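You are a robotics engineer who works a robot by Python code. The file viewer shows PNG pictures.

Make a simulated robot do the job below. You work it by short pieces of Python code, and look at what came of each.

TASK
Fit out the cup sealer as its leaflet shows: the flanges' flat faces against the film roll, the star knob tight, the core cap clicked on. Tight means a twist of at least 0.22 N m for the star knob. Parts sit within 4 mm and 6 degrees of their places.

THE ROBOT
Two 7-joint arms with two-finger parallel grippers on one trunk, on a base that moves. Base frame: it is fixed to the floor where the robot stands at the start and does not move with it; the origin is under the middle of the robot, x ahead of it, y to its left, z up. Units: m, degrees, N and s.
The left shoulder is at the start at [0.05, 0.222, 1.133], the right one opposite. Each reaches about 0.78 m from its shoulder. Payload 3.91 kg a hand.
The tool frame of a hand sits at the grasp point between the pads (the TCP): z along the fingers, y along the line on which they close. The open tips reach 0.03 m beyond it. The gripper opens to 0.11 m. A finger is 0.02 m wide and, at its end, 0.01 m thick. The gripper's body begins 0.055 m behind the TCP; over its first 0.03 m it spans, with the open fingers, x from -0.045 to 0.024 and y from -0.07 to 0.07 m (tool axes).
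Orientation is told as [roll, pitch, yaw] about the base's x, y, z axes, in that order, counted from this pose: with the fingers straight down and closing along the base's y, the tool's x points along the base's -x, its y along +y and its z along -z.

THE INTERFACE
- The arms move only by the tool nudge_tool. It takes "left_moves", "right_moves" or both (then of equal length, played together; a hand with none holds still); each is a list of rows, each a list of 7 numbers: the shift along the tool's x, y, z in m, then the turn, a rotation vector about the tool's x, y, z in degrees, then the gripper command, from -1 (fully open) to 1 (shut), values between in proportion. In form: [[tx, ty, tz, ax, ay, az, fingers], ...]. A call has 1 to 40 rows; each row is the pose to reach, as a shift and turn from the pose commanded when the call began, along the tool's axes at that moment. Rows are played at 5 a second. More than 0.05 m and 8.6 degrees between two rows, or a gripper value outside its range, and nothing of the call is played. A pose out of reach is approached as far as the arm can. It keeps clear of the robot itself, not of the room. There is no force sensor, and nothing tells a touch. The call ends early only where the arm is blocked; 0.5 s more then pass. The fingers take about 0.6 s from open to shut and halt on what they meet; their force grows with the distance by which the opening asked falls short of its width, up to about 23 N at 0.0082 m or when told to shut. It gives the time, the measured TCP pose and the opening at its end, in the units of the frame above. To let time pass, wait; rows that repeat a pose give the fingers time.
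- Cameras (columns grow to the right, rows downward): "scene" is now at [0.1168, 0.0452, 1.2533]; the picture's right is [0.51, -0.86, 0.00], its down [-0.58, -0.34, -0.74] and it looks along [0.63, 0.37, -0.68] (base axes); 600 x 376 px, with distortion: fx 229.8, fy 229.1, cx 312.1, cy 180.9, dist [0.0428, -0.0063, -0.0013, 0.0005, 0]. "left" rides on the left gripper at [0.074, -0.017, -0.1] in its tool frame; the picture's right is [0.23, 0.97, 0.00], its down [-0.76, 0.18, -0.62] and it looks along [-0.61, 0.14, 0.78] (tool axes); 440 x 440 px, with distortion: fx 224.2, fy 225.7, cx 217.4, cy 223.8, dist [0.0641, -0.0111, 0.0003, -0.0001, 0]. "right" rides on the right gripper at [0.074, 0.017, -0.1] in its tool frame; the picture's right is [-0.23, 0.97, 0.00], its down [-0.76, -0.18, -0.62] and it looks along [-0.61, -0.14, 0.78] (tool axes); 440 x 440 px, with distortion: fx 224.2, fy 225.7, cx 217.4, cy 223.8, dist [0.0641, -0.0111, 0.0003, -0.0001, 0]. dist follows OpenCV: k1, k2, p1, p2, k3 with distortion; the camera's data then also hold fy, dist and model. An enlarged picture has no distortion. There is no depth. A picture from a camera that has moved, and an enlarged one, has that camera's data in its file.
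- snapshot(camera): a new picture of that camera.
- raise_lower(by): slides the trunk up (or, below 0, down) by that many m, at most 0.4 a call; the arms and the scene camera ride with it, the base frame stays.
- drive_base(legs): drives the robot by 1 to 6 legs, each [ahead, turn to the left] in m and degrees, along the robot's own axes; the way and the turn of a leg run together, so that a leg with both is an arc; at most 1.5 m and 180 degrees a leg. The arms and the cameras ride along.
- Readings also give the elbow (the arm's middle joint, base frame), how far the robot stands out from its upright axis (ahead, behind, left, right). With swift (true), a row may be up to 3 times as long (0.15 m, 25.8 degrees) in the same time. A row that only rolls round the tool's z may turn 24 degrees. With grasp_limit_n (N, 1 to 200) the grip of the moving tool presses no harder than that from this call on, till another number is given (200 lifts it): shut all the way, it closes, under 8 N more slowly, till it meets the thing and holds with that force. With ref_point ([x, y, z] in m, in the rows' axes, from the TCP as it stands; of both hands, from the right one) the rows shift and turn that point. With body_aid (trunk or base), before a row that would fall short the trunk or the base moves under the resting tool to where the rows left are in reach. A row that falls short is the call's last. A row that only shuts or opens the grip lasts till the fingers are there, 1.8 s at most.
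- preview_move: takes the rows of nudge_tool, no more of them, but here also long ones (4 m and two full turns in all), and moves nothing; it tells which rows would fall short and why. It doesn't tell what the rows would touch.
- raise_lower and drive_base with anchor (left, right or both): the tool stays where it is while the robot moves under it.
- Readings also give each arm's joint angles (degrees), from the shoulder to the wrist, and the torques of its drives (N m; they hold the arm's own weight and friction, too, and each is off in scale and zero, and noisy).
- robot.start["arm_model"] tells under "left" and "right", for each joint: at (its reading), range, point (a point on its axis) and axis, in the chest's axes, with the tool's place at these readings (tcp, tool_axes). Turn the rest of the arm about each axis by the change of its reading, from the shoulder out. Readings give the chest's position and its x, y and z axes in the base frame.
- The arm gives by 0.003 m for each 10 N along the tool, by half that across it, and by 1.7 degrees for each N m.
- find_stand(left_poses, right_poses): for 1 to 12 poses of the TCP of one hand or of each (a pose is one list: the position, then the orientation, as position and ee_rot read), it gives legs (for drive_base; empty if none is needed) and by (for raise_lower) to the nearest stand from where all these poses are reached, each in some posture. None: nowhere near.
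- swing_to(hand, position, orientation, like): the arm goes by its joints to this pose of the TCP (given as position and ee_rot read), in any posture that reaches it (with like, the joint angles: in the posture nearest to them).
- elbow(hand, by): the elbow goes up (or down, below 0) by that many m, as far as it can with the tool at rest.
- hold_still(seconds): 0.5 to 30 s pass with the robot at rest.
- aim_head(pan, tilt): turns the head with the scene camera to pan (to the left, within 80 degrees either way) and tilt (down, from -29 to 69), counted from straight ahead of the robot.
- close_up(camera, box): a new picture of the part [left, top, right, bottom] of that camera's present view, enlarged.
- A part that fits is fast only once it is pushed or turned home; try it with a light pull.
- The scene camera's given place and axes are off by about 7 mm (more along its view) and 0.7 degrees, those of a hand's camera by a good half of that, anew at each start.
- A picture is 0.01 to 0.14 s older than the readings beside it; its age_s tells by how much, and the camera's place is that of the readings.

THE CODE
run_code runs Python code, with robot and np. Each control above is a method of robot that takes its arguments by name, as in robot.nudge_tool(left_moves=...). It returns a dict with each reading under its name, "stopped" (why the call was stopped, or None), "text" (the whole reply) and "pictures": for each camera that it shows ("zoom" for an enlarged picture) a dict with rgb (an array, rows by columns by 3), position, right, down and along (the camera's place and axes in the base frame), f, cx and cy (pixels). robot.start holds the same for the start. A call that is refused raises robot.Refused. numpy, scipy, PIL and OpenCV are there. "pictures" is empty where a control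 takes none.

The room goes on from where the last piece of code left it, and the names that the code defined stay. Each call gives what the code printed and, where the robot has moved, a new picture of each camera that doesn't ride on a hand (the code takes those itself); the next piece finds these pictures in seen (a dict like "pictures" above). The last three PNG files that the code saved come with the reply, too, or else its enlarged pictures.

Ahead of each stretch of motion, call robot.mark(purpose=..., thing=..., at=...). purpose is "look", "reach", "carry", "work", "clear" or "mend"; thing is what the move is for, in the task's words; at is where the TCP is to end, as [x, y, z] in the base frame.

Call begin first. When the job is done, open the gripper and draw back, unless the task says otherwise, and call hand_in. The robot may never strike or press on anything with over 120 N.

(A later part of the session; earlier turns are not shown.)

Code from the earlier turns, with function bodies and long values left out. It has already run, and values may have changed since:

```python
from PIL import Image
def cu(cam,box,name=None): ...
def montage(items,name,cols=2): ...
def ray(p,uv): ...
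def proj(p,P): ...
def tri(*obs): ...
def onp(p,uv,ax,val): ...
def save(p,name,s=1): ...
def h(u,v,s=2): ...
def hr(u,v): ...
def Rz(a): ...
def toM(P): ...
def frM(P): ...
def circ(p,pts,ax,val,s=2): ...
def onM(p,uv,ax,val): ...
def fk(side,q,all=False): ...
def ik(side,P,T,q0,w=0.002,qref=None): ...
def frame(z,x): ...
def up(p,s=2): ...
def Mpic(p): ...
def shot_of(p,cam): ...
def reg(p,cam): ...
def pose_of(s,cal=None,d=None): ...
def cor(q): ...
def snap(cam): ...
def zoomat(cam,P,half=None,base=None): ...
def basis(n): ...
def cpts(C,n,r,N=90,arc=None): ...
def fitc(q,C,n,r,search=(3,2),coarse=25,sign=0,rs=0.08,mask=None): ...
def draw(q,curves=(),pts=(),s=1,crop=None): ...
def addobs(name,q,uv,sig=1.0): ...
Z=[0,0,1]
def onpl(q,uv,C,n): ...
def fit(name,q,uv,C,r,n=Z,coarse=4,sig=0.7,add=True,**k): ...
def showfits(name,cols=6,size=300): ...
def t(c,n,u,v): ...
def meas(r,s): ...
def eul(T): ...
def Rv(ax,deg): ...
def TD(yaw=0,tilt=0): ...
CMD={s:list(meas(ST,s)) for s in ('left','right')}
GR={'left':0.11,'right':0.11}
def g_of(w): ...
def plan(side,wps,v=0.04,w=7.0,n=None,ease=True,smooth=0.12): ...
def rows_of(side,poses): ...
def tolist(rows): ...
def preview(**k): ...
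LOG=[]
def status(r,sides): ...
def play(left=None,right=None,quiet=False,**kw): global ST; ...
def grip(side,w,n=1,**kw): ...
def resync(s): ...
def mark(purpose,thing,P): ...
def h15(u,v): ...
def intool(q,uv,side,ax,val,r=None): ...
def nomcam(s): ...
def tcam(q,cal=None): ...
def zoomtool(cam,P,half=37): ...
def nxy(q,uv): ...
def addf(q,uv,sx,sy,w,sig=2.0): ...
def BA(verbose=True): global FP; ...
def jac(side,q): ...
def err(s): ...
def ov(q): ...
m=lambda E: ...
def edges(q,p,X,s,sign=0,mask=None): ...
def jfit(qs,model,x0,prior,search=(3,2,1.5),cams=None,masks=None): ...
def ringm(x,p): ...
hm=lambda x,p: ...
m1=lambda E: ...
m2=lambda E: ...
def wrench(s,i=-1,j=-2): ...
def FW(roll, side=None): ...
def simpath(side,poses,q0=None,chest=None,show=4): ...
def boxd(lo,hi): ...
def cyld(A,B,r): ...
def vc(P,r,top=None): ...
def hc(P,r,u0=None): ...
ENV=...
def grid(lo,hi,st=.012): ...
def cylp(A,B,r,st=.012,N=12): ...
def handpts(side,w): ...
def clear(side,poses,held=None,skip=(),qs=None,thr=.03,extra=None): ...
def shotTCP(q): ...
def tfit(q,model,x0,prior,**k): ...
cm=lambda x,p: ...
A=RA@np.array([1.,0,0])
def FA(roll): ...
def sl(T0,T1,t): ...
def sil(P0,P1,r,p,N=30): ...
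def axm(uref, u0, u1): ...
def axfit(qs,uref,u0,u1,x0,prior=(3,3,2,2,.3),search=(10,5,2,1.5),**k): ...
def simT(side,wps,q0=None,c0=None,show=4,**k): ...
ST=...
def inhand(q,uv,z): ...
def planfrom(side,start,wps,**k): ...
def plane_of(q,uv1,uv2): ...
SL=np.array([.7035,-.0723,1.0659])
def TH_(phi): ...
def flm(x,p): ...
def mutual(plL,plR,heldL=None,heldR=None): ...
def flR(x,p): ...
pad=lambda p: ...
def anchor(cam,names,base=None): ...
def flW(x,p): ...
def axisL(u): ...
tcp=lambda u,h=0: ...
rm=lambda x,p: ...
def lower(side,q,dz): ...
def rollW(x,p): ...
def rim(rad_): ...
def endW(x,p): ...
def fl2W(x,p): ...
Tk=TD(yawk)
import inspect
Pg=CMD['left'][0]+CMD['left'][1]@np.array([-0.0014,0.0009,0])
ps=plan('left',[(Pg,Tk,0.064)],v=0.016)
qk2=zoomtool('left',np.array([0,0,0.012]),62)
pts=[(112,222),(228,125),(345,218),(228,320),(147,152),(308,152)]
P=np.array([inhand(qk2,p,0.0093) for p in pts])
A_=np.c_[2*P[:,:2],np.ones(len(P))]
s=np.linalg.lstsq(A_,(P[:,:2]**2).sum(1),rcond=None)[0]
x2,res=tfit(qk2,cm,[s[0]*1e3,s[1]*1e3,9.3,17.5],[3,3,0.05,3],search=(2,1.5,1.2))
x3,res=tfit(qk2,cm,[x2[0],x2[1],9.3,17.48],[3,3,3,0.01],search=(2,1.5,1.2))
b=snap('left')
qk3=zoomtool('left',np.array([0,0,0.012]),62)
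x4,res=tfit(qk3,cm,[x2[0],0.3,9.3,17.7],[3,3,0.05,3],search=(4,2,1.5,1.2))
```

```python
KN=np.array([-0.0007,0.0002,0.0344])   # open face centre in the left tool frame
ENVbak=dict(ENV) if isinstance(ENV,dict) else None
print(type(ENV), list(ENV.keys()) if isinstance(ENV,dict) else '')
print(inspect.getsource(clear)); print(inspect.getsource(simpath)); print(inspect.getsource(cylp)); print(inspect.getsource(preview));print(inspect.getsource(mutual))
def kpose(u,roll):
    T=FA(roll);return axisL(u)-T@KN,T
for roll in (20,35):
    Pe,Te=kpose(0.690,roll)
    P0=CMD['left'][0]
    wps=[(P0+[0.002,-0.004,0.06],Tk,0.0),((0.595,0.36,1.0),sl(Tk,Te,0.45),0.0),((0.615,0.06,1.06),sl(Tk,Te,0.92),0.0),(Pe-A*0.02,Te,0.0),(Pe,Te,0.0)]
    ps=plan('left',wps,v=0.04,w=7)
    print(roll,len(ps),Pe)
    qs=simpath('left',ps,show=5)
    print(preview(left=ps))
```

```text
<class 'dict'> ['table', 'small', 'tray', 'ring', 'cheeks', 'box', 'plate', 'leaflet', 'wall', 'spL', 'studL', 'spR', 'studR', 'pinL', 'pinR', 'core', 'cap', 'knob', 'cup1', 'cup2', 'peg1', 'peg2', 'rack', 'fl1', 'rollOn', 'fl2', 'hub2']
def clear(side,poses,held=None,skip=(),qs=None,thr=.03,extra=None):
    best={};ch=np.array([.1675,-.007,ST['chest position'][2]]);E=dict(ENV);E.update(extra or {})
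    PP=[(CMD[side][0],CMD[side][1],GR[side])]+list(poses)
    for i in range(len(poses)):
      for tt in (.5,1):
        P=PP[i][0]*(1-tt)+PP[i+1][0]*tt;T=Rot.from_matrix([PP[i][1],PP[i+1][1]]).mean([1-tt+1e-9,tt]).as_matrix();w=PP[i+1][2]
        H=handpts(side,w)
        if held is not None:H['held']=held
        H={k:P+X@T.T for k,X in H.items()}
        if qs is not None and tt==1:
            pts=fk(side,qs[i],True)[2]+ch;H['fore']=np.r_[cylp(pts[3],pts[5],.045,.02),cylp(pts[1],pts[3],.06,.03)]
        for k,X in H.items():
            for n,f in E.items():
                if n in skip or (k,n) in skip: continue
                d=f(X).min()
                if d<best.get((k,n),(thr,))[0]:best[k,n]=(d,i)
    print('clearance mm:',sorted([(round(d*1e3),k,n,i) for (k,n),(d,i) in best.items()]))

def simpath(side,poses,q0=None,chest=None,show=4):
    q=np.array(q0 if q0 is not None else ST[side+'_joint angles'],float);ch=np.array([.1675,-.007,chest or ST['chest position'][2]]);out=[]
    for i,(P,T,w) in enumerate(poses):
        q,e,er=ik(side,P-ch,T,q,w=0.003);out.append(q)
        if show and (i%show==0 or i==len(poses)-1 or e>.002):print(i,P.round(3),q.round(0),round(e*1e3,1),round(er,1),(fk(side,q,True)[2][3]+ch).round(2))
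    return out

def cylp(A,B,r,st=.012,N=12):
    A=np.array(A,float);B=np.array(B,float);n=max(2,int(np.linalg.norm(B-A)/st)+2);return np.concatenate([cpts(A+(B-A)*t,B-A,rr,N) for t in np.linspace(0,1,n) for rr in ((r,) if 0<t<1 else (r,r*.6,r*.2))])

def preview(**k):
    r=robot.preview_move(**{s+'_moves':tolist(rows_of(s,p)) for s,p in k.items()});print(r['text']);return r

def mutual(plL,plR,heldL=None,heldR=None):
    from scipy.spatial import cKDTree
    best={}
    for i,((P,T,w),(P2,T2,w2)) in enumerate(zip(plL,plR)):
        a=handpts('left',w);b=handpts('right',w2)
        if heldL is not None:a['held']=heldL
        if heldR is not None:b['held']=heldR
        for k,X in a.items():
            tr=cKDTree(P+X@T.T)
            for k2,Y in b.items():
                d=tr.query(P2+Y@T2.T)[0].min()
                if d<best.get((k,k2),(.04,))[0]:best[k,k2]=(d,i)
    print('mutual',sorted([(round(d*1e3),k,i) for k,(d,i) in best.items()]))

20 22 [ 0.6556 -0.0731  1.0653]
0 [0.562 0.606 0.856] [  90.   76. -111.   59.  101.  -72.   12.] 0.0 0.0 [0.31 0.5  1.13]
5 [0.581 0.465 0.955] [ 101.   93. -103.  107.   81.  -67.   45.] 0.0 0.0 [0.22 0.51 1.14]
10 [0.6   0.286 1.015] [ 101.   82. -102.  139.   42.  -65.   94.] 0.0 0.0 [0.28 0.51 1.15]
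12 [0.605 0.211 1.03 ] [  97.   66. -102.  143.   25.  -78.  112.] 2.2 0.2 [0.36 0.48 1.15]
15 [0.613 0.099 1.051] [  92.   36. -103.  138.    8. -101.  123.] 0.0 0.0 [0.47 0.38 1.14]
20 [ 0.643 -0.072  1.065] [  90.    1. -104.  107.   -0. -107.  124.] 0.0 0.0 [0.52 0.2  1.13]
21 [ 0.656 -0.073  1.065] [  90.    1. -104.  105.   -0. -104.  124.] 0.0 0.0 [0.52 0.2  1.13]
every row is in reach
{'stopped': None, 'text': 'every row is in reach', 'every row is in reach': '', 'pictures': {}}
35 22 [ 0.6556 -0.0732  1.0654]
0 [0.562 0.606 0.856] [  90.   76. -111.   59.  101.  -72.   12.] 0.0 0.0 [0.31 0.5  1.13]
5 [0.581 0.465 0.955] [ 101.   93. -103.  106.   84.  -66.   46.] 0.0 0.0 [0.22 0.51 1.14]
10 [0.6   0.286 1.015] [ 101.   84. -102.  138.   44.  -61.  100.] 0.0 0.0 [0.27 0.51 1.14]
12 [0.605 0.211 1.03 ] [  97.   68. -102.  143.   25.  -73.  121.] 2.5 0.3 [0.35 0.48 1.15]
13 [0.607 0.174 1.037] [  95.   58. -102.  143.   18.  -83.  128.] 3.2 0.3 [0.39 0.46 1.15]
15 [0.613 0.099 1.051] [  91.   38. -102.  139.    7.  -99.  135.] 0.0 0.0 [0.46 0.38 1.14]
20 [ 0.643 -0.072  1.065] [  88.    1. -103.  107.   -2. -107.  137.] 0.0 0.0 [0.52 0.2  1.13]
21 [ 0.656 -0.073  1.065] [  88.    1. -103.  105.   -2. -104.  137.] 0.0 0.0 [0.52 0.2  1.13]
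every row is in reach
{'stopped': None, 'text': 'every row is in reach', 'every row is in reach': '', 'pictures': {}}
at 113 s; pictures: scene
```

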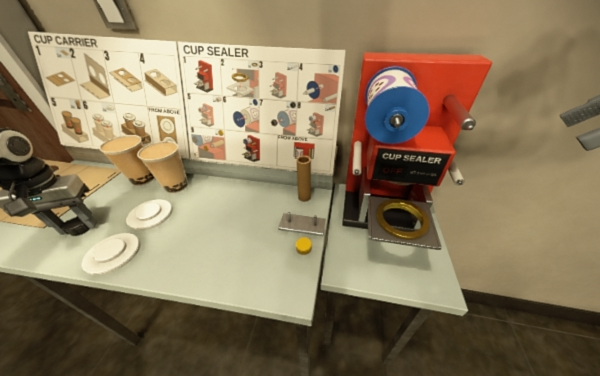

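```python
ENV.pop('knob')
heldK=cylp([0,0,0.009],[0,0,0.0345],0.024,0.008)
Pe,Te=kpose(0.691,55)
P0=CMD['left'][0]
wps=[(P0+[0.002,-0.004,0.06],Tk,0.0),((0.615,0.37,1.0),sl(Tk,Te,0.42),0.0),((0.636,0.10,1.06),sl(Tk,Te,0.88),0.0),(Pe-A*0.02,Te,0.0),(Pe,Te,0.0)]
ps=plan('left',wps,v=0.04,w=7)
print(len(ps),Pe)
qs=simpath('left',ps,show=4)
r=preview(left=ps)
clear('left',ps,held=heldK,qs=qs,skip=(('held','table'),))
mutual(ps,[(CMD['right'][0],CMD['right'][1],GR['right'])]*len(ps),heldL=heldK)
```

```text
22 [ 0.6566 -0.0734  1.0657]
0 [0.562 0.606 0.856] [  90.   76. -111.   59.  101.  -72.   12.] 0.0 0.0 [0.31 0.5  1.13]
4 [0.586 0.501 0.941] [ 100.   89. -104.   93.   92.  -70.   38.] 0.0 0.0 [0.24 0.51 1.14]
8 [0.613 0.362 0.998] [ 103.   90. -101.  121.   73.  -56.   76.] 0.0 0.0 [0.24 0.51 1.14]
12 [0.627 0.214 1.035] [  95.   70. -100.  139.   27.  -65.  131.] 0.0 0.0 [0.34 0.49 1.15]
16 [0.636 0.064 1.06 ] [ 88.  31. -99. 131.   2. -98. 151.] 0.0 0.0 [0.48 0.35 1.12]
20 [ 0.644 -0.072  1.066] [  85.    2. -100.  107.   -5. -106.  154.] 0.0 0.0 [0.51 0.21 1.11]
21 [ 0.657 -0.073  1.066] [  85.    2. -100.  105.   -5. -104.  154.] 0.0 0.0 [0.51 0.21 1.11]
every row is in reach
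clearance mm: [(12, 'held', 'studL', 21), (14, 'fing', 'table', 0), (17, 'fing', 'studL', 21)]
mutual []
at 113 s; pictures: scene
```

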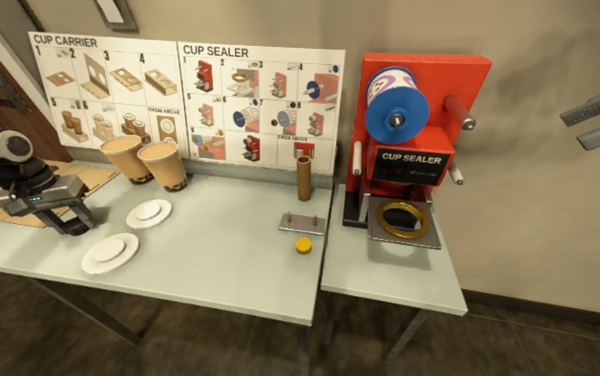

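```python
qsR0=zoomat('right',SL,45);qsS0=zoomat('scene',SL,32)
mark('carry','star knob',Pe)
r=play(left=ps)
qsR1=zoomat('right',SL-A*0.01,45);qsS1=zoomat('scene',SL-A*0.01,32)
qsL1=zoomtool('left',np.array([0,0,0.03]),80)
montage([qsR0['rgb'],qsR1['rgb'],qsS0['rgb'],qsS1['rgb']],'a.png')
save(qsL1,'b.png',2)
```

```text
left at [ 0.6567 -0.0731  1.0659] err mm [0.1 0.3 0.2] deg [0.1 0.1 0. ] w 0.0414 
  q [76.3, 3.1, -91.5, 105.1, -14.1, -102.4, 143.3] tau [17.53, -1.61, 3.71, 2.47, -1.32, 0.07, 0.12] elbow [0.51 0.21 1.06]
t 117.5 stopped None chest z 1.1354
at 118 s; pictures: scene, a.png, b.png
```

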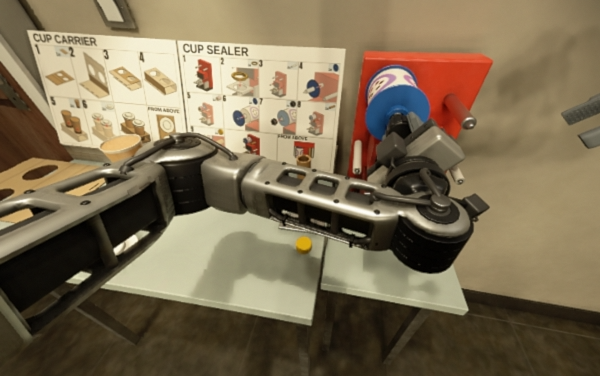

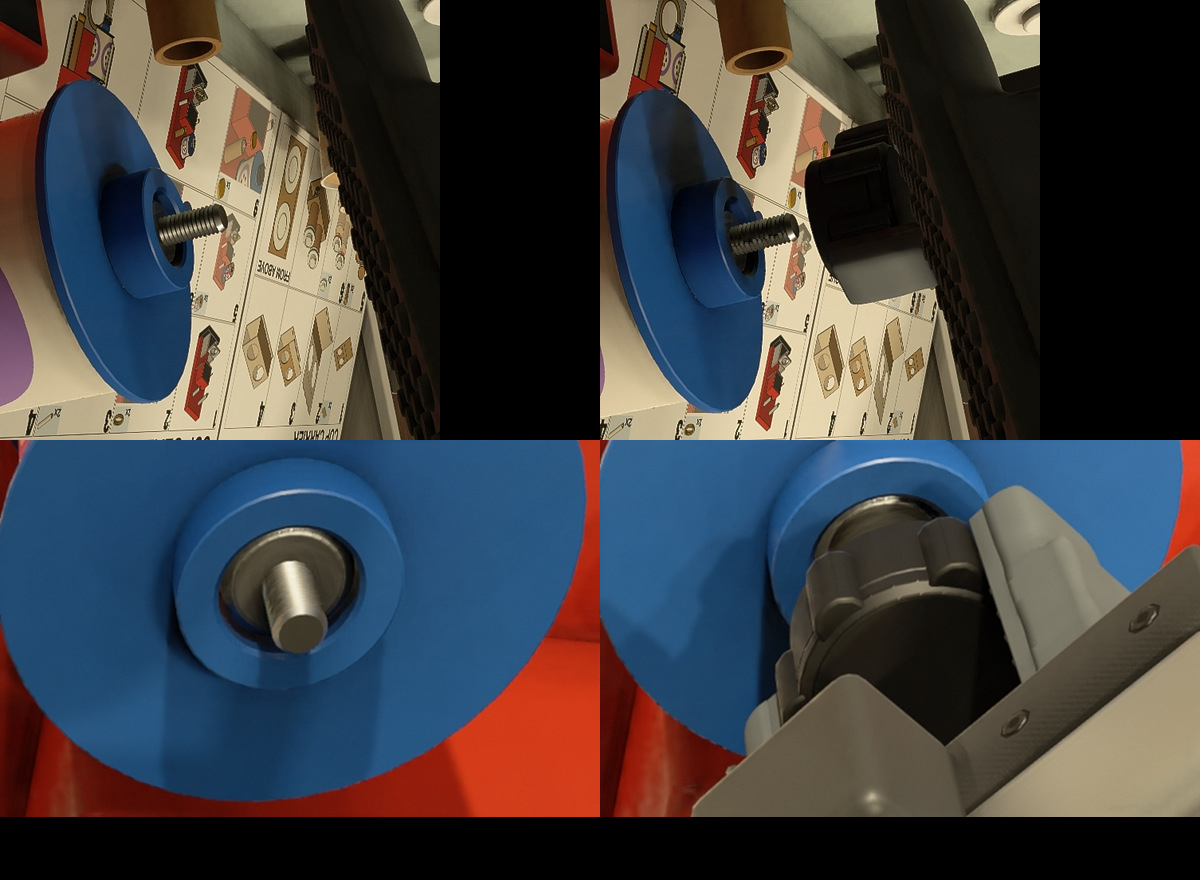

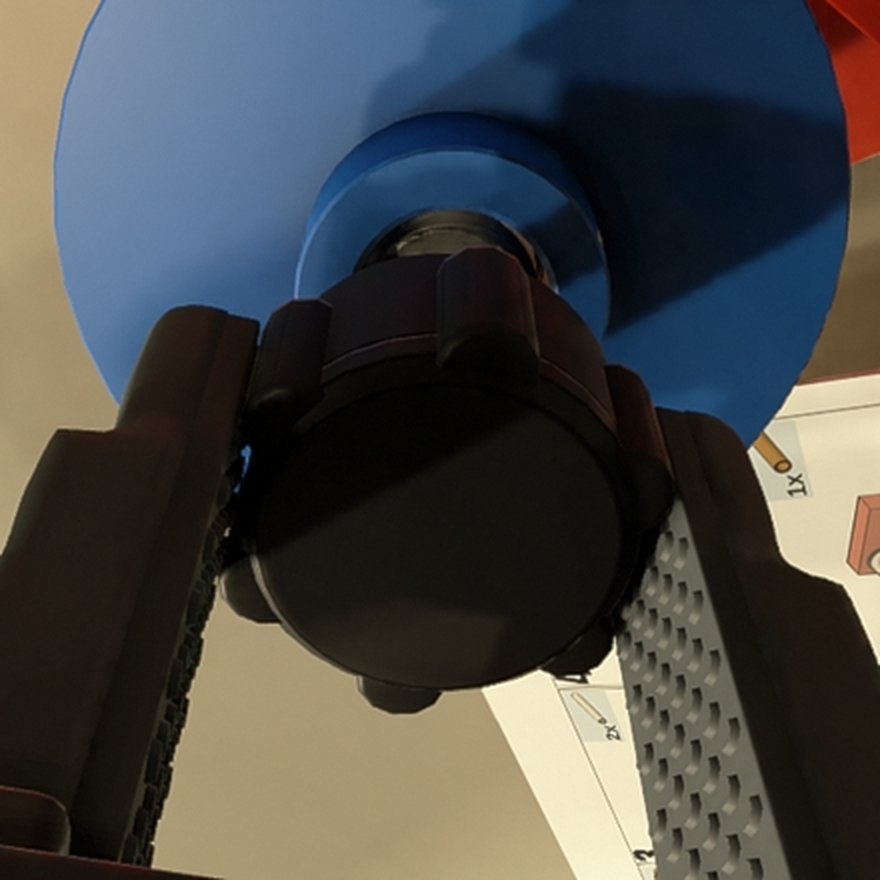

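```python
Pm,Tm=meas(ST,'left')
def knobcurves(P,T,d=np.zeros(3)):
    n=T[:,2]
    return [cpts(P+T@np.array([KN[0],KN[1],0.0093])+d,n,0.0177),cpts(P+T@KN+d,n,0.0194),cpts(P+T@KN-n*0.0+d,n,0.005,30)]
def studcurves(d=np.zeros(3)):
    return [cpts(axisL(0.7034)+d,A,0.0042,40),cpts(axisL(0.726)+d,A,0.0115),cpts(axisL(0.7235)+d-Z*0.0007,A,0.020)]
qsR2=zoomat('right',SL-A*0.006,26)
ims=[]
for q,k in ((qsR2,1),(qsS0,0),(qsS1,1),(qsL1,1)):
    c=studcurves()+(knobcurves(Pm,Tm) if k else [])
    ims.append(draw(q,[proj(cor(q),x) for x in c],s=1.6 if q['cam']!='scene' else 1.17))
montage(ims,'a.png')
for q in (qsR2,qsS0,qsL1):
    d=SL-cor(q)['position'];print(q['cam'],d/np.linalg.norm(d),np.linalg.norm(d))
```

```text
Traceback (most recent call last):
  File "code96", line 10, in <module>
    c=studcurves()+(knobcurves(Pm,Tm) if k else [])
      ~~~~~~~~~~^^
  File "code96", line 6, in studcurves
    return [cpts(axisL(0.7034)+d,A,0.0042,40),cpts(axisL(0.726)+d,A,0.0115),cpts(axisL(0.7235)+d-Z*0.0007,A,0.020)]
                                                                                                 ~^~~~~~~
TypeError: can't multiply sequence by non-int of type 'float'
at 118 s; pictures: 456_zoom.png
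```

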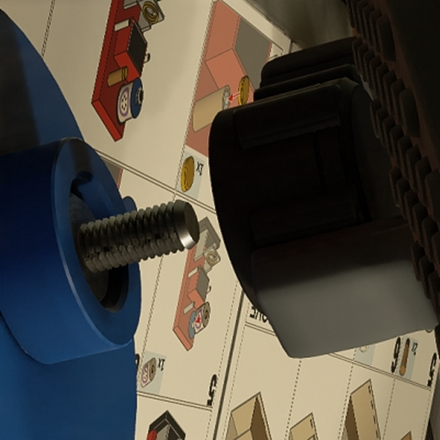

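```python
ZZ=np.array([0,0,1.])
def studcurves(d=np.zeros(3)):
    return [cpts(axisL(0.7034)+d,A,0.0042,40),cpts(axisL(0.726)+d,A,0.0115),cpts(axisL(0.7235)+d-ZZ*0.0007,A,0.020)]
ims=[]
for q,k in ((qsR2,1),(qsS0,0),(qsS1,1),(qsL1,1)):
    c=studcurves()+(knobcurves(Pm,Tm) if k else [])
    ims.append(draw(q,[proj(cor(q),x) for x in c],s=1.6 if q['cam']!='scene' else 1.17))
montage(ims,'a.png')
for q in (qsR2,qsS0,qsL1):
    d=SL-cor(q)['position'];print(q['cam'],d/np.linalg.norm(d),np.linalg.norm(d))
_=snap('right')
```

```text
right [ 0.286   0.9317 -0.2241] 0.36201103737181745
scene [ 0.8902 -0.186  -0.4158] 0.44544010871782974
left [0.8977 0.4121 0.1557] 0.15519937976653939
at 118 s; pictures: a.png
```

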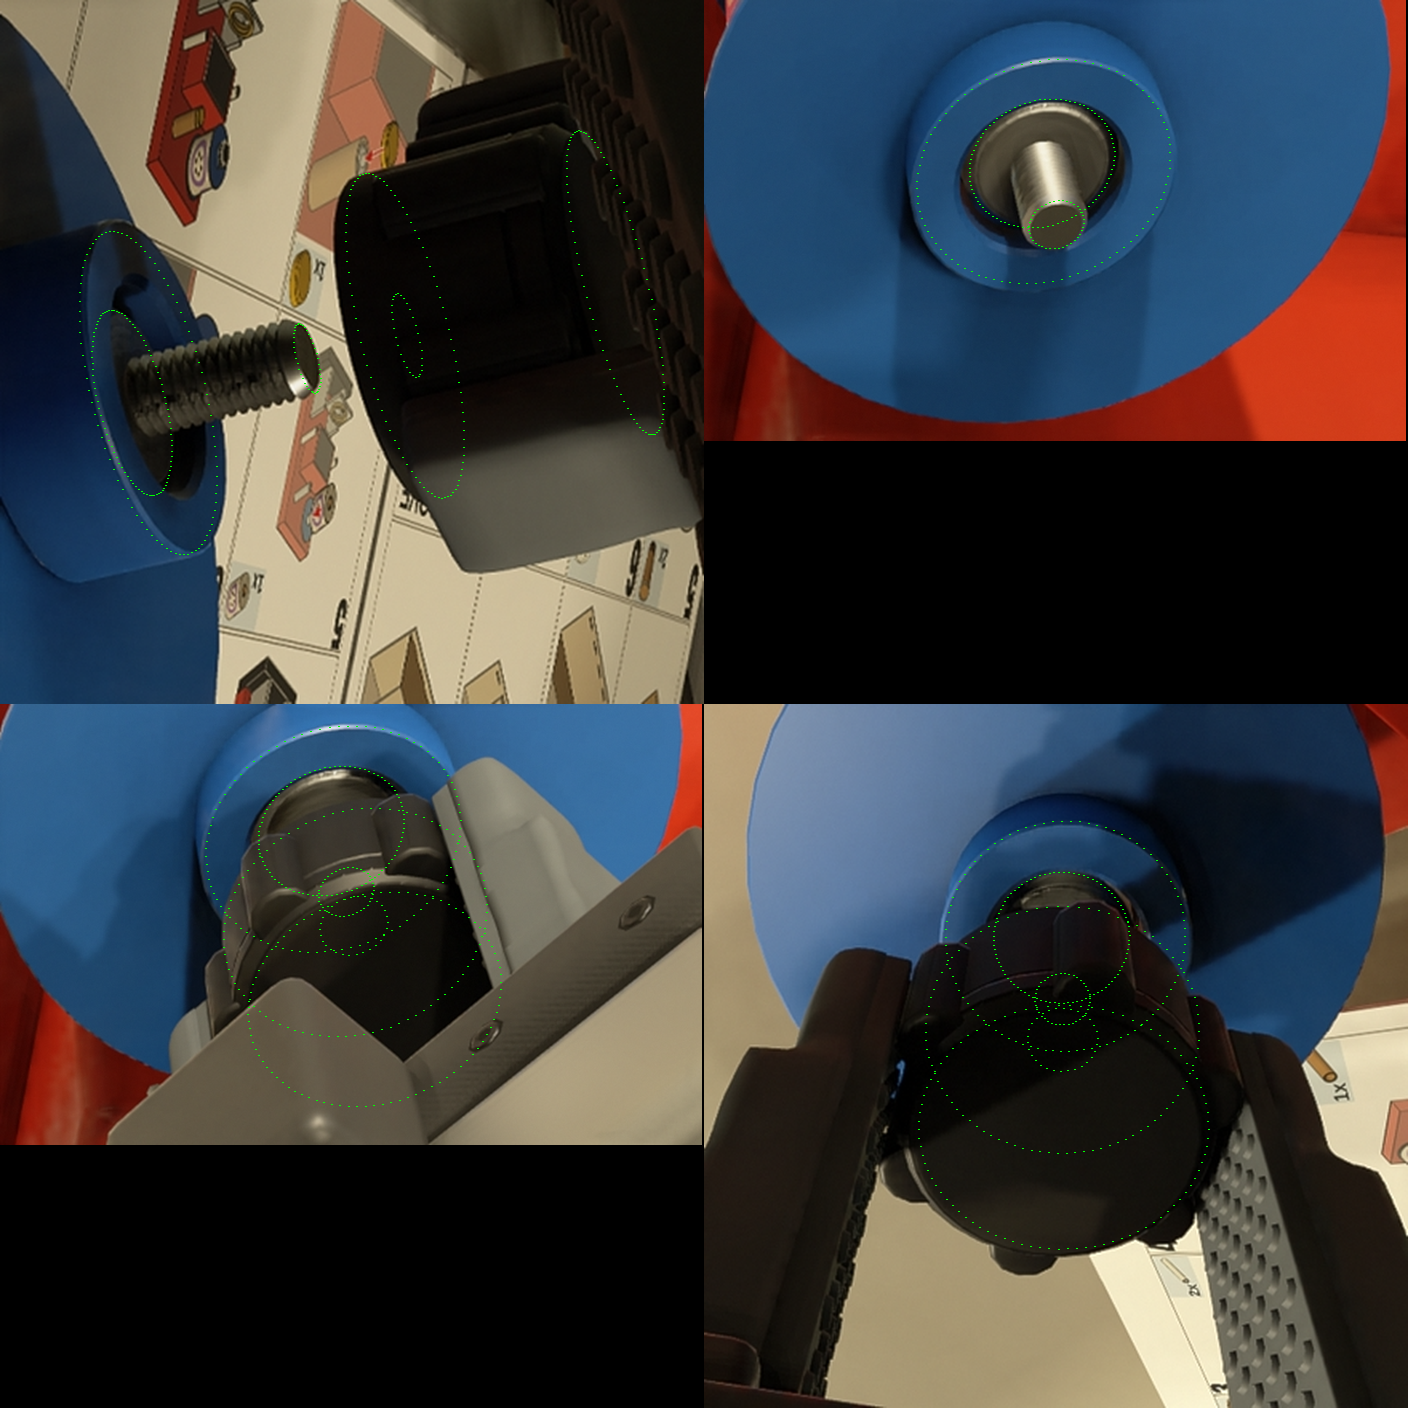

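```python
qk4=zoomtool('left',np.array([0,0,0.012]),62)
x5,res=tfit(qk4,cm,[-1.0,0.0,9.3,18.0],[3,3,0.05,3],search=(5,3,1.5,1.2));print('in hand',x5,res)
# flange disc and hub in left cam (tool frame)
qL=zoomtool('left',np.array([0,0,0.06]),85)
pl=cor(qL)
def arcsel(c,p,fn): 
    uv=proj(p,c);return c[fn(uv)]
def mfl(x,p):
    d=x[:3]*1e-3
    c1=cpts(axisL(0.7235)+d,A,x[3]*1e-3,120);c2=cpts(axisL(0.7395)+d,A,x[4]*1e-3,160)
    return [c1[I1],c2[I2]]
c1=cpts(axisL(0.7235),A,0.0205,120);c2=cpts(axisL(0.7395),A,0.056,160)
u1=proj(pl,c1);u2=proj(pl,c2)
print(u1[:,1].min(),u1[:,1].max())
I1=np.where(u1[:,1]<u1[:,1].mean()+5)[0];I2=np.where((u2[:,1]<u2[:,1].mean()+30)&(u2[:,1]>5))[0]
ims=[draw(qk4,[proj(tcam(qk4),c) for c in cm(x5,None)],s=1.6),draw(qL,[u1[I1],u2[I2]],s=1.6)]
qS=zoomat('scene',SL-A*0.02,19)
ims.append(draw(qS,[proj(cor(qS),x) for x in studcurves()+knobcurves(Pm,Tm)],s=1.17))
qR=zoomat('right',SL-A*0.014,24)
g=(255*(qR['rgb']/255.)**0.5).astype(np.uint8);qRg=dict(qR);qRg['rgb']=g
ims.append(draw(qRg,[proj(cor(qR),x) for x in studcurves()+knobcurves(Pm,Tm)],s=1.6))
montage(ims,'a.png')
```

```text
in hand [-1.3151 -0.3872  9.3    18.0974] 0.25490019231815014
132.98959304342085 271.650952670035
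at 118 s; pictures: a.png
```

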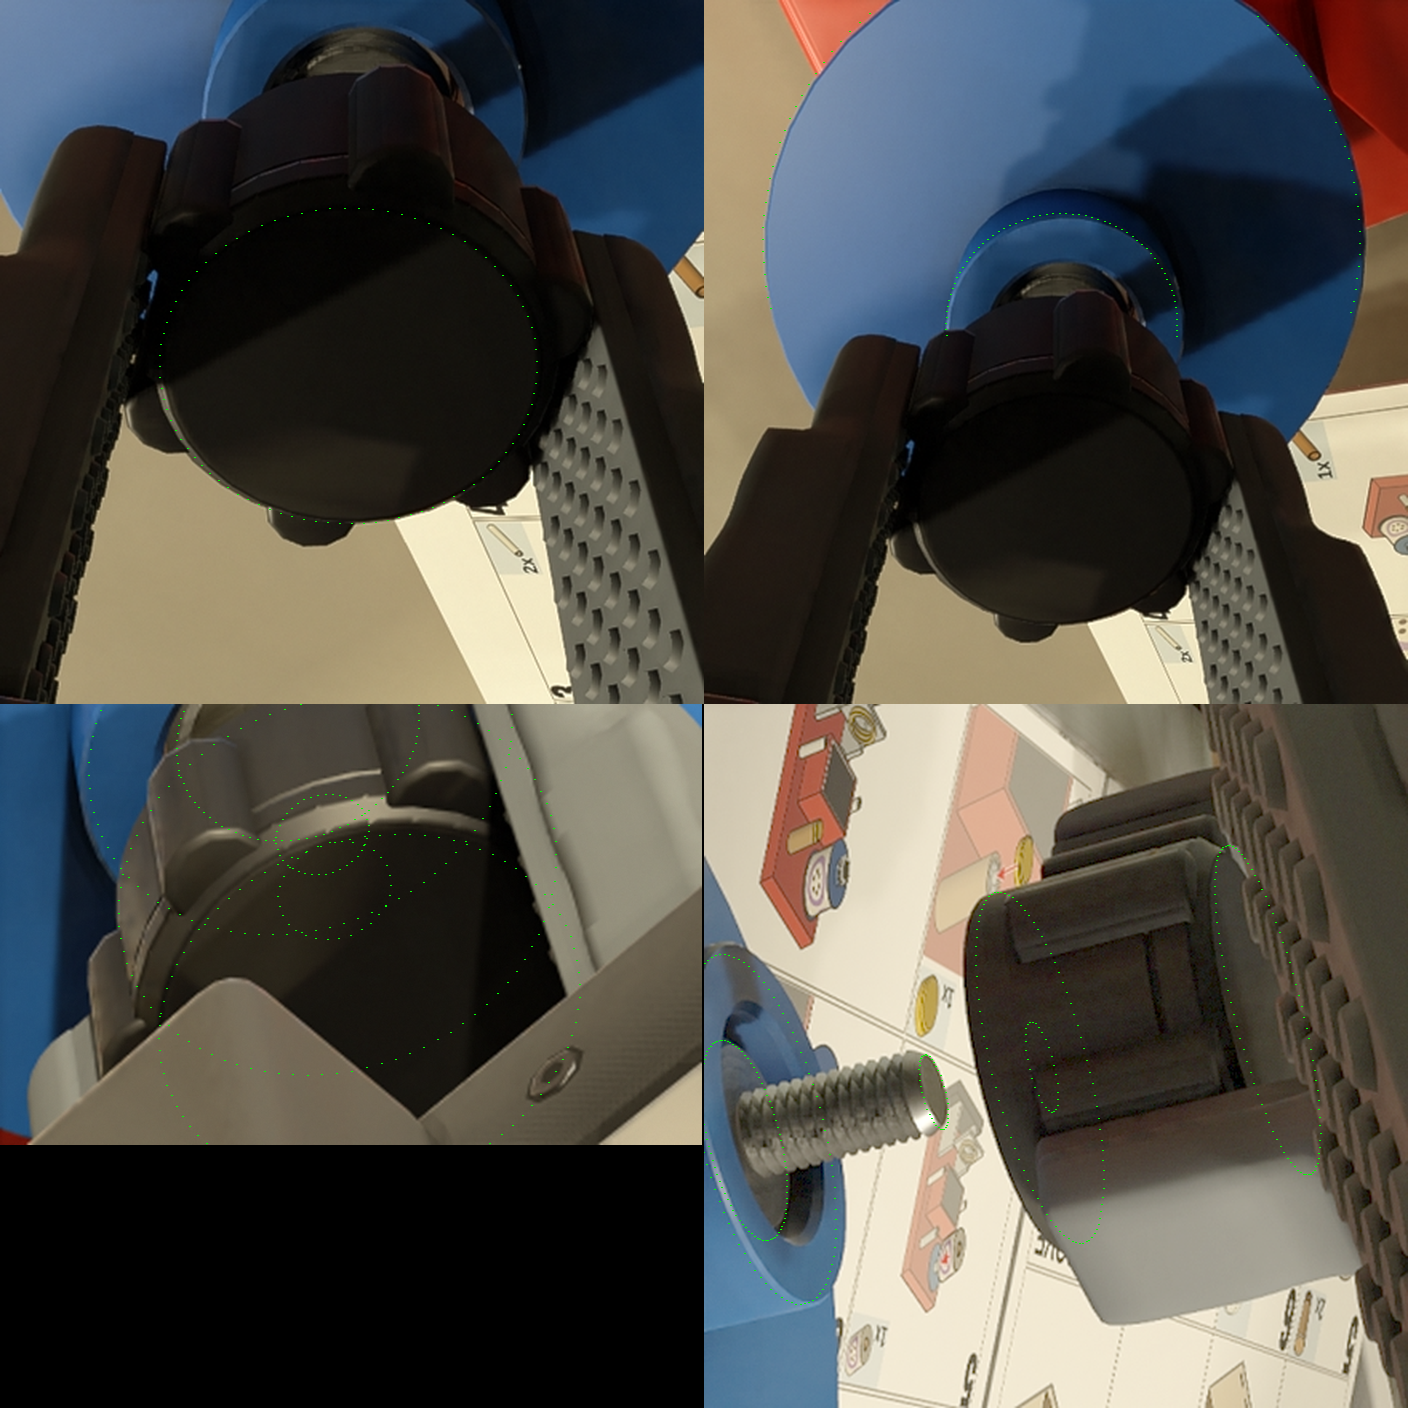

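```python
KN=np.array([-0.0014,-0.0003,0.0352])
P1,T1=kpose(0.700,55);P2,T2=kpose(0.7085,55)
mark('carry','star knob',P2)
r=play(left=[(P1,T1,0.0),((P1+P2)/2,T1,0.0),(P2,T2,0.0)])
print(wrench('left'))
def lookK(name='a.png',extra=()):
    Pm,Tm=meas(ST,'left')
    qR=zoomat('right',SL+A*0.008,26)
    g=(255*(qR['rgb']/255.)**0.6).astype(np.uint8);qRg=dict(qR);qRg['rgb']=g
    qL=zoomtool('left',np.array([0,0,0.022]),70)
    g=(255*(qL['rgb']/255.)**0.6).astype(np.uint8);qLg=dict(qL);qLg['rgb']=g
    kc=knobcurves(Pm,Tm)[:2]
    montage([draw(qRg,[proj(cor(qR),x) for x in [studcurves()[2]]+kc],s=1.6),draw(qLg,[proj(cor(qL),x) for x in [studcurves()[2]]+kc[:1]],s=1.6)]+list(extra),name)
    print('face u meas',(Pm+Tm@KN).round(4),'cmd',(CMD['left'][0]+CMD['left'][1]@KN).round(4))
    return qR,qL
def knobcurves(P,T,d=np.zeros(3)):
    n=T[:,2]
    return [cpts(P+T@np.array([KN[0],KN[1],KN[2]-0.0252])+d,n,0.018),cpts(P+T@KN+d,n,0.0194),cpts(P+T@KN+d,n,0.005,30)]
_=lookK()
```

```text
left at [ 0.6743 -0.0741  1.0651] err mm [ 1.  -0.6  0.2] deg [0.1 0.2 0.1] w 0.0414 
  q [76.2, 3.3, -90.8, 102.0, -13.9, -99.1, 143.5] tau [17.0, -1.99, 4.12, 1.89, -1.4, 0.3, 0.08] elbow [0.51 0.21 1.06]
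t 118.5 stopped None chest z 1.1354
[-2.3546  3.2653  0.6488 -0.0334  0.1534 -0.4097]
face u meas [ 0.7095 -0.0729  1.066 ] cmd [ 0.7085 -0.0723  1.0659]
at 118 s; pictures: scene, a.png
```

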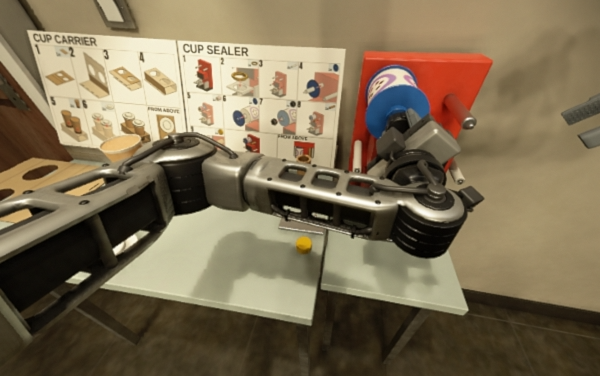

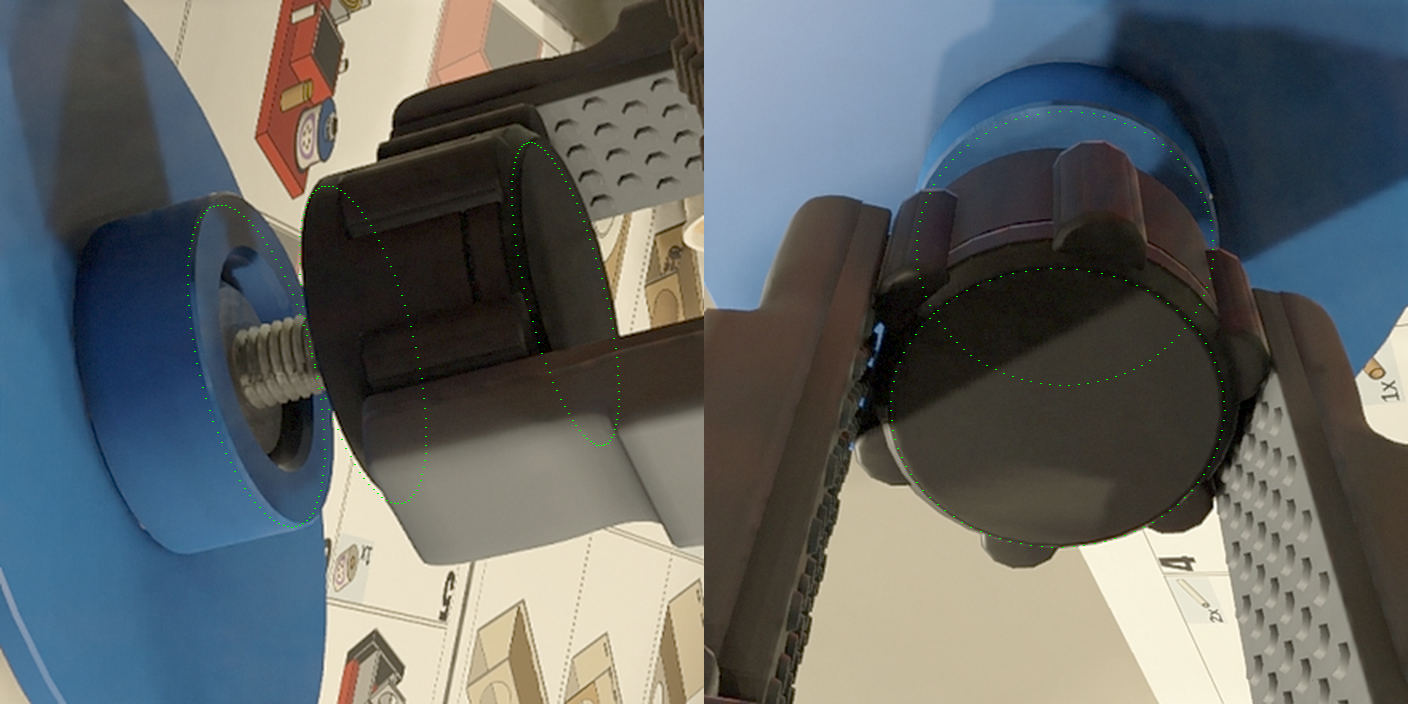

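```python
def kgo(us,roll):
    return [kpose(u,roll)+(0.0,) for u in us]
mark('carry','star knob',kpose(0.7145,55)[0])
r=play(left=kgo([0.7115,0.7145],55))
print(wrench('left'))
_=lookK()
```

```text
left at [ 0.6772 -0.0722  1.0633] err mm [-2.1  1.3 -1.6] deg [0.1 0.1 0.1] w 0.0414 
  q [76.2, 3.3, -90.6, 101.2, -14.0, -98.3, 143.5] tau [17.89, -2.44, 4.38, 0.89, -1.65, 0.61, 0.08] elbow [0.51 0.22 1.06]
t 119.1 stopped None chest z 1.1336
[-4.4067  4.8878 -0.4805 -0.0042  0.1883 -0.6272]
face u meas [ 0.7124 -0.0709  1.0643] cmd [ 0.7145 -0.0722  1.0659]
at 119 s; pictures: scene, a.png
```

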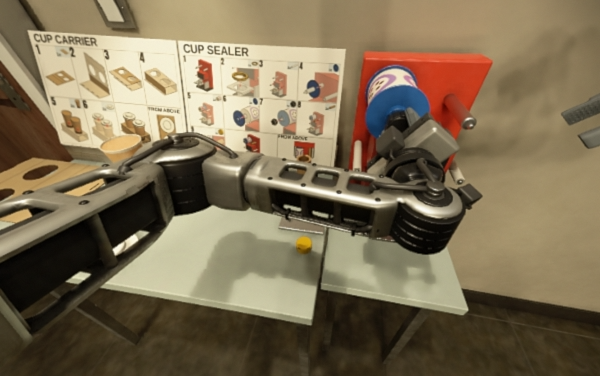

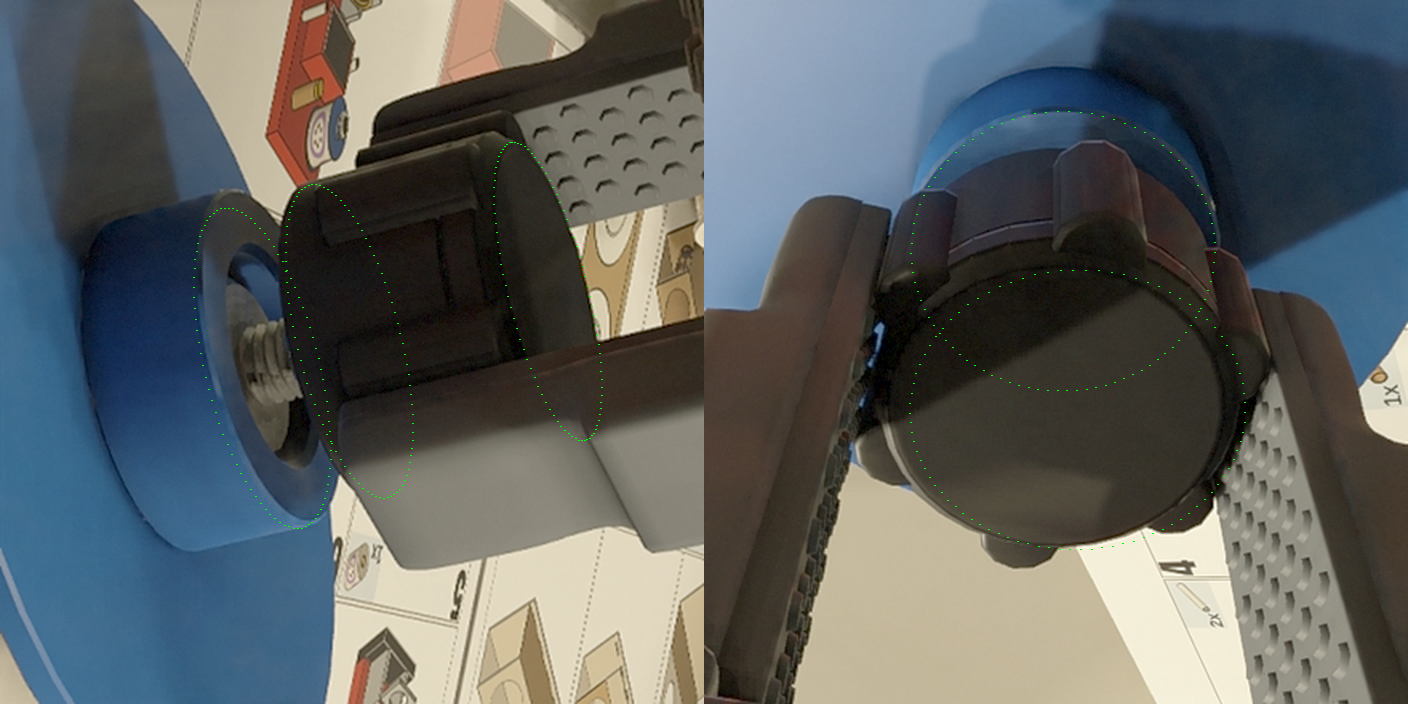

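```python
qRa,qLa=_
def gapK(uguess,show=True):
    q=zoomat('right',SL+A*0.008,26);p=cor(q)
    q=dict(q);q['rgb']=(255*(q['rgb']/255.)**0.6).astype(np.uint8)
    e1=np.cross(ZZ,A);
    # camera-facing half of the circles
    dcam=p['position']-axisL(0.72);dcam-=A*(dcam@A);dcam/=np.linalg.norm(dcam);e2=np.cross(A,dcam)
    def arc(u,r,a0,a1,d,n=30): 
        a=np.radians(np.linspace(a0,a1,n));return axisL(u)+d+r*(np.outer(np.cos(a),dcam)+np.outer(np.sin(a),e2))
    def model(x,p_):
        d=A*x[0]*1e-3+e2*x[1]*1e-3
        return [arc(0.7395,0.0208,-60,60,d-ZZ*.0007),arc(0.7235,0.0205,-60,60,d-ZZ*.0007),arc(x[2]*1e-3,0.0194,-50,50,d+e2*x[3]*1e-3)]
    x,res=jfit([q],model,[0,0,uguess*1e3,0],[3,3,3,0.7],search=(14,8,4,2),cams=[p])
    print('gap fit: shift',x[:2].round(1),'face u',round(x[2],1),'dz',round(x[3],1),'res',round(res,2))
    im=draw(q,[proj(p,c) for c in model(x,p)],s=1.6)
    return x,im
x,im=gapK(0.7125);Image.fromarray(im).save('a.png')
for L in LOG[-3:]:
    print(np.round(L[1]['left'][2],2),fk('left',np.array(L[1]['left'][2]))[0].round(4),L[1]['left'][0][0].round(4),L[1]['left'][1][0].round(4))
```

```text
gap fit: shift [-1.7  1.1] face u 714.6 dz -0.4 res 0.26
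[  76.3    3.1  -91.5  105.1  -14.1 -102.4  143.3] [ 0.4888 -0.0663 -0.0688] [ 0.6566 -0.0734  1.0657] [ 0.6567 -0.0731  1.0659]
[ 76.2   3.3 -90.8 102.  -13.9 -99.1 143.5] [ 0.5056 -0.0669 -0.07  ] [ 0.6733 -0.0735  1.0649] [ 0.6743 -0.0741  1.0651]
[ 76.2   3.3 -90.6 101.2 -14.  -98.3 143.5] [ 0.5098 -0.0671 -0.0695] [ 0.6793 -0.0735  1.0649] [ 0.6772 -0.0722  1.0633]
at 119 s; pictures: a.png
```

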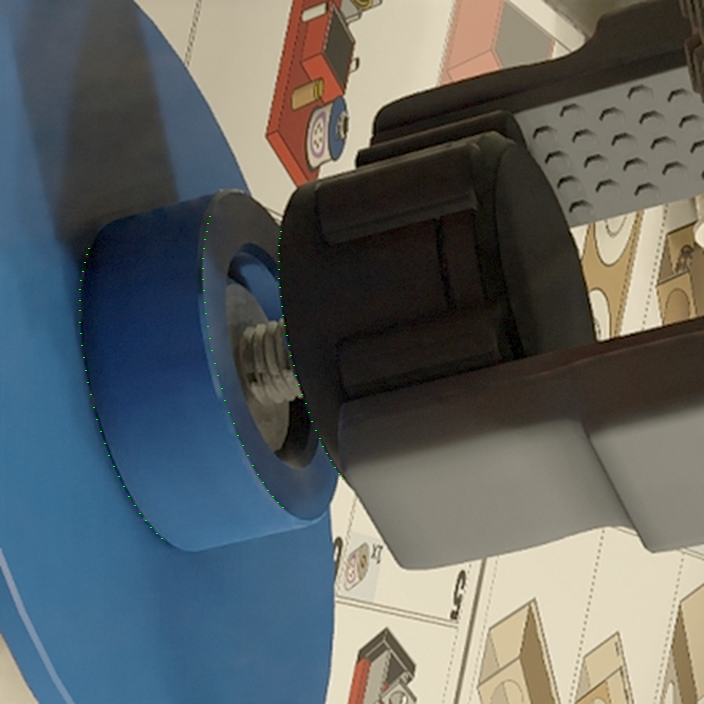

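```python
def kturn(r0,r1,u0,u1,step=15):
    n=int(np.ceil(abs(r1-r0)/step));ts=np.arange(1,n+1)/n
    return [kpose(u0+(u1-u0)*t,r0+(r1-r0)*t)+(0.0,) for t in ts]
ps=kturn(55,-65,0.7145,0.7160)
mark('work','star knob',ps[-1][0])
try:
    r=play(left=ps)
except robot.Refused as e:
    print('refused',e)
    ps=kturn(55,-65,0.7145,0.7160,8.5);r=play(left=ps)
def fkface():
    q=np.array(ST['left_joint angles']);o=fk('left',q);return (o[0]+np.array([.1675,-.007,1.135])+o[1]@KN).round(4)
print(fkface())
x,im=gapK(0.716);Image.fromarray(im).save('a.png')
qL=zoomtool('left',np.array([0,0,0.022]),70);save(qL,'b.png',1.5)
```

```text
left at [ 0.6783 -0.0706  1.0652] err mm [-2.4  0.5 -0.4] deg [-0.1  0.1  0. ] w 0.0414 
  q [107.3, -4.8, -118.9, 101.4, 17.8, -97.0, 57.4] tau [19.42, 2.03, 3.16, -4.06, -1.34, -0.49, -0.05] elbow [0.5  0.17 1.21]
t 121.2 stopped None chest z 1.1357
[ 0.713  -0.0735  1.0643]
gap fit: shift [-2.5 -0.8] face u 715.5 dz -0.0 res 0.31
at 121 s; pictures: scene, a.png, b.png
```

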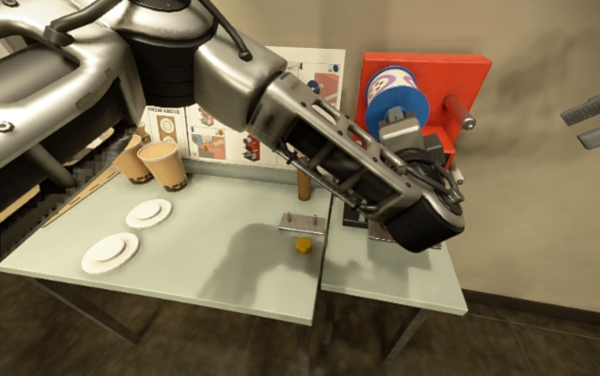

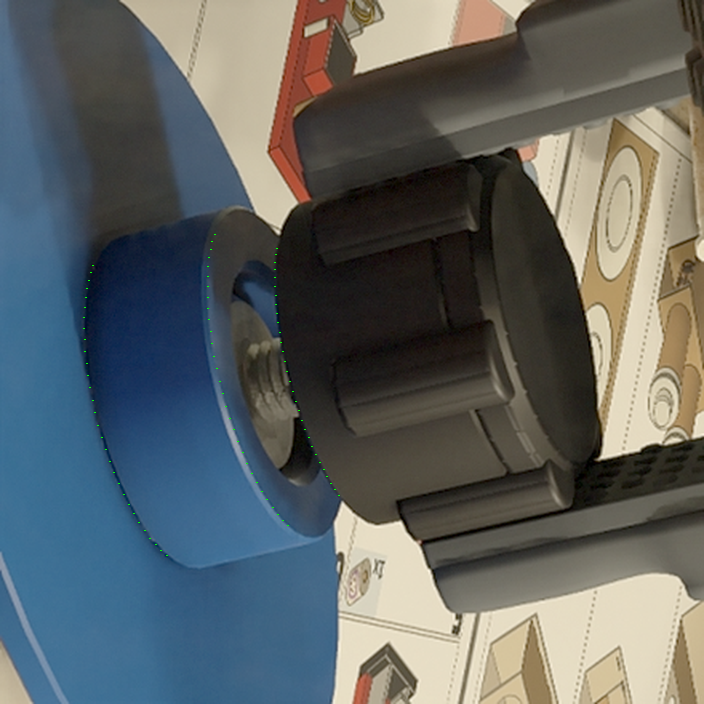

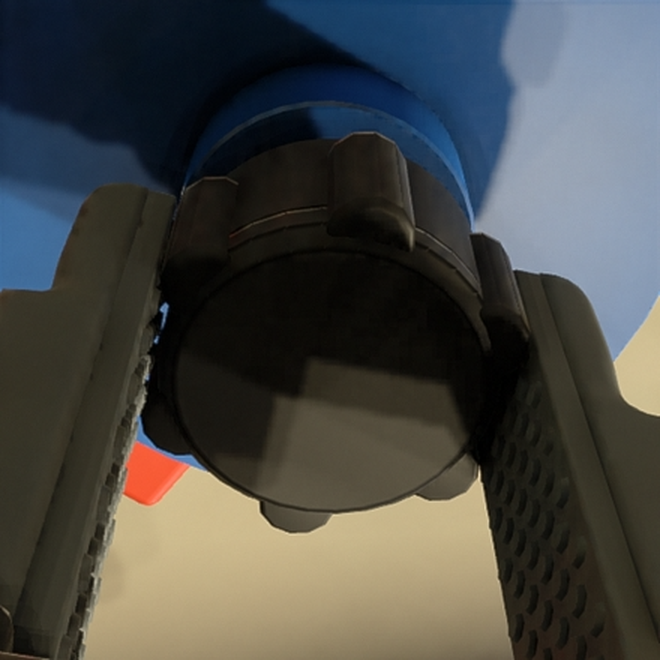

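```python
ps=kturn(-65,-185,0.7160,0.7168)
mark('work','star knob',ps[-1][0])
r=play(left=ps)
print(fkface())
x,im=gapK(0.7165);Image.fromarray(im).save('a.png')
for e in (-275,-290,-305): 
    r=robot.preview_move(left_moves=tolist(rows_of('left',kturn(-185,e,0.7168,0.7178))));print(e,r['text'][:300])
```

```text
left at [ 0.6789 -0.0727  1.0672] err mm [-2.7  0.2 -0.1] deg [-0.2  0.1  0.2] w 0.0414 
  q [115.3, -9.7, -125.5, 101.1, 26.4, -93.1, -53.9] tau [19.81, 2.45, 2.88, -6.08, -2.0, -0.62, 0.01] elbow [0.49 0.15 1.25]
t 123.1 stopped None chest z 1.1349
[ 0.7141 -0.0725  1.0643]
gap fit: shift [-2.6 -0.9] face u 716.5 dz -0.4 res 0.24
-275 every row is in reach
-290 every row is in reach
-305 every row is in reach
at 123 s; pictures: scene, a.png
```

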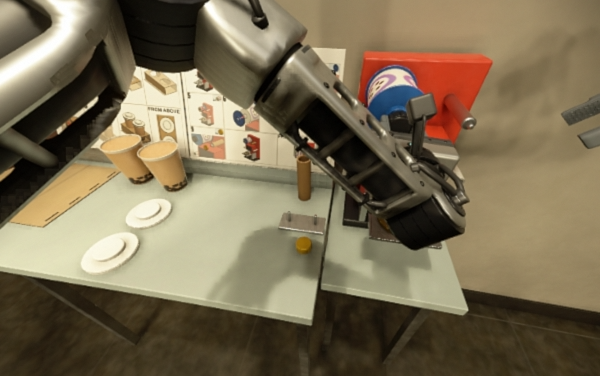

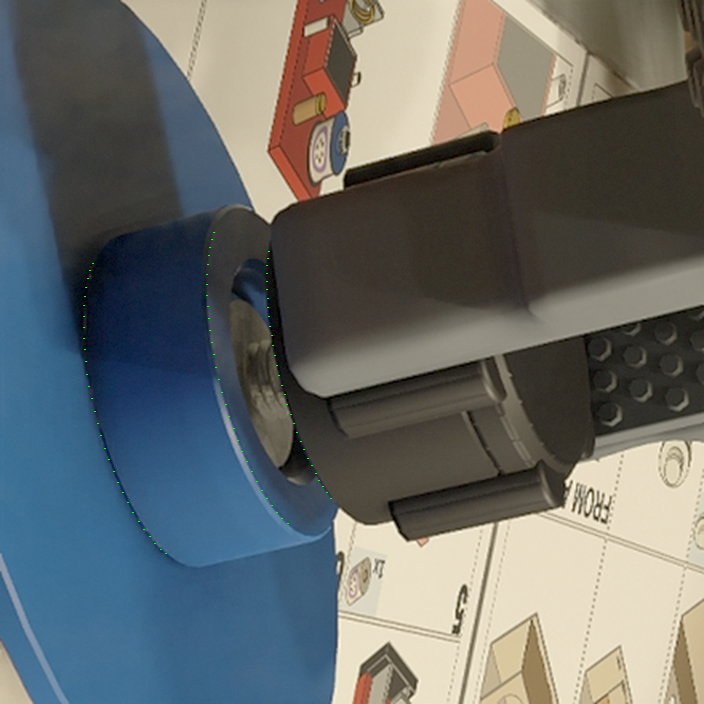

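```python
ps=kturn(-185,-295,0.7165,0.7158,step=20)
mark('work','star knob',ps[-1][0])
r=play(left=ps)
print(fkface())
x,im=gapK(0.7175);Image.fromarray(im).save('a.png')
```

```text
left at [ 0.6805 -0.0726  1.0655] err mm [-0.1  1.   0.5] deg [0.4 0.1 0.3] w 0.0414 
  q [122.0, -15.1, -131.2, 100.8, 33.4, -88.8, -157.1] tau [17.85, 2.51, 2.48, -5.23, -1.52, -0.7, -0.02] elbow [0.46 0.12 1.27]
t 124.7 stopped None chest z 1.1329
[ 0.7144 -0.0732  1.0672]
gap fit: shift [-2.6 -0.9] face u 717.5 dz -0.2 res 0.25
at 125 s; pictures: scene, a.png
```

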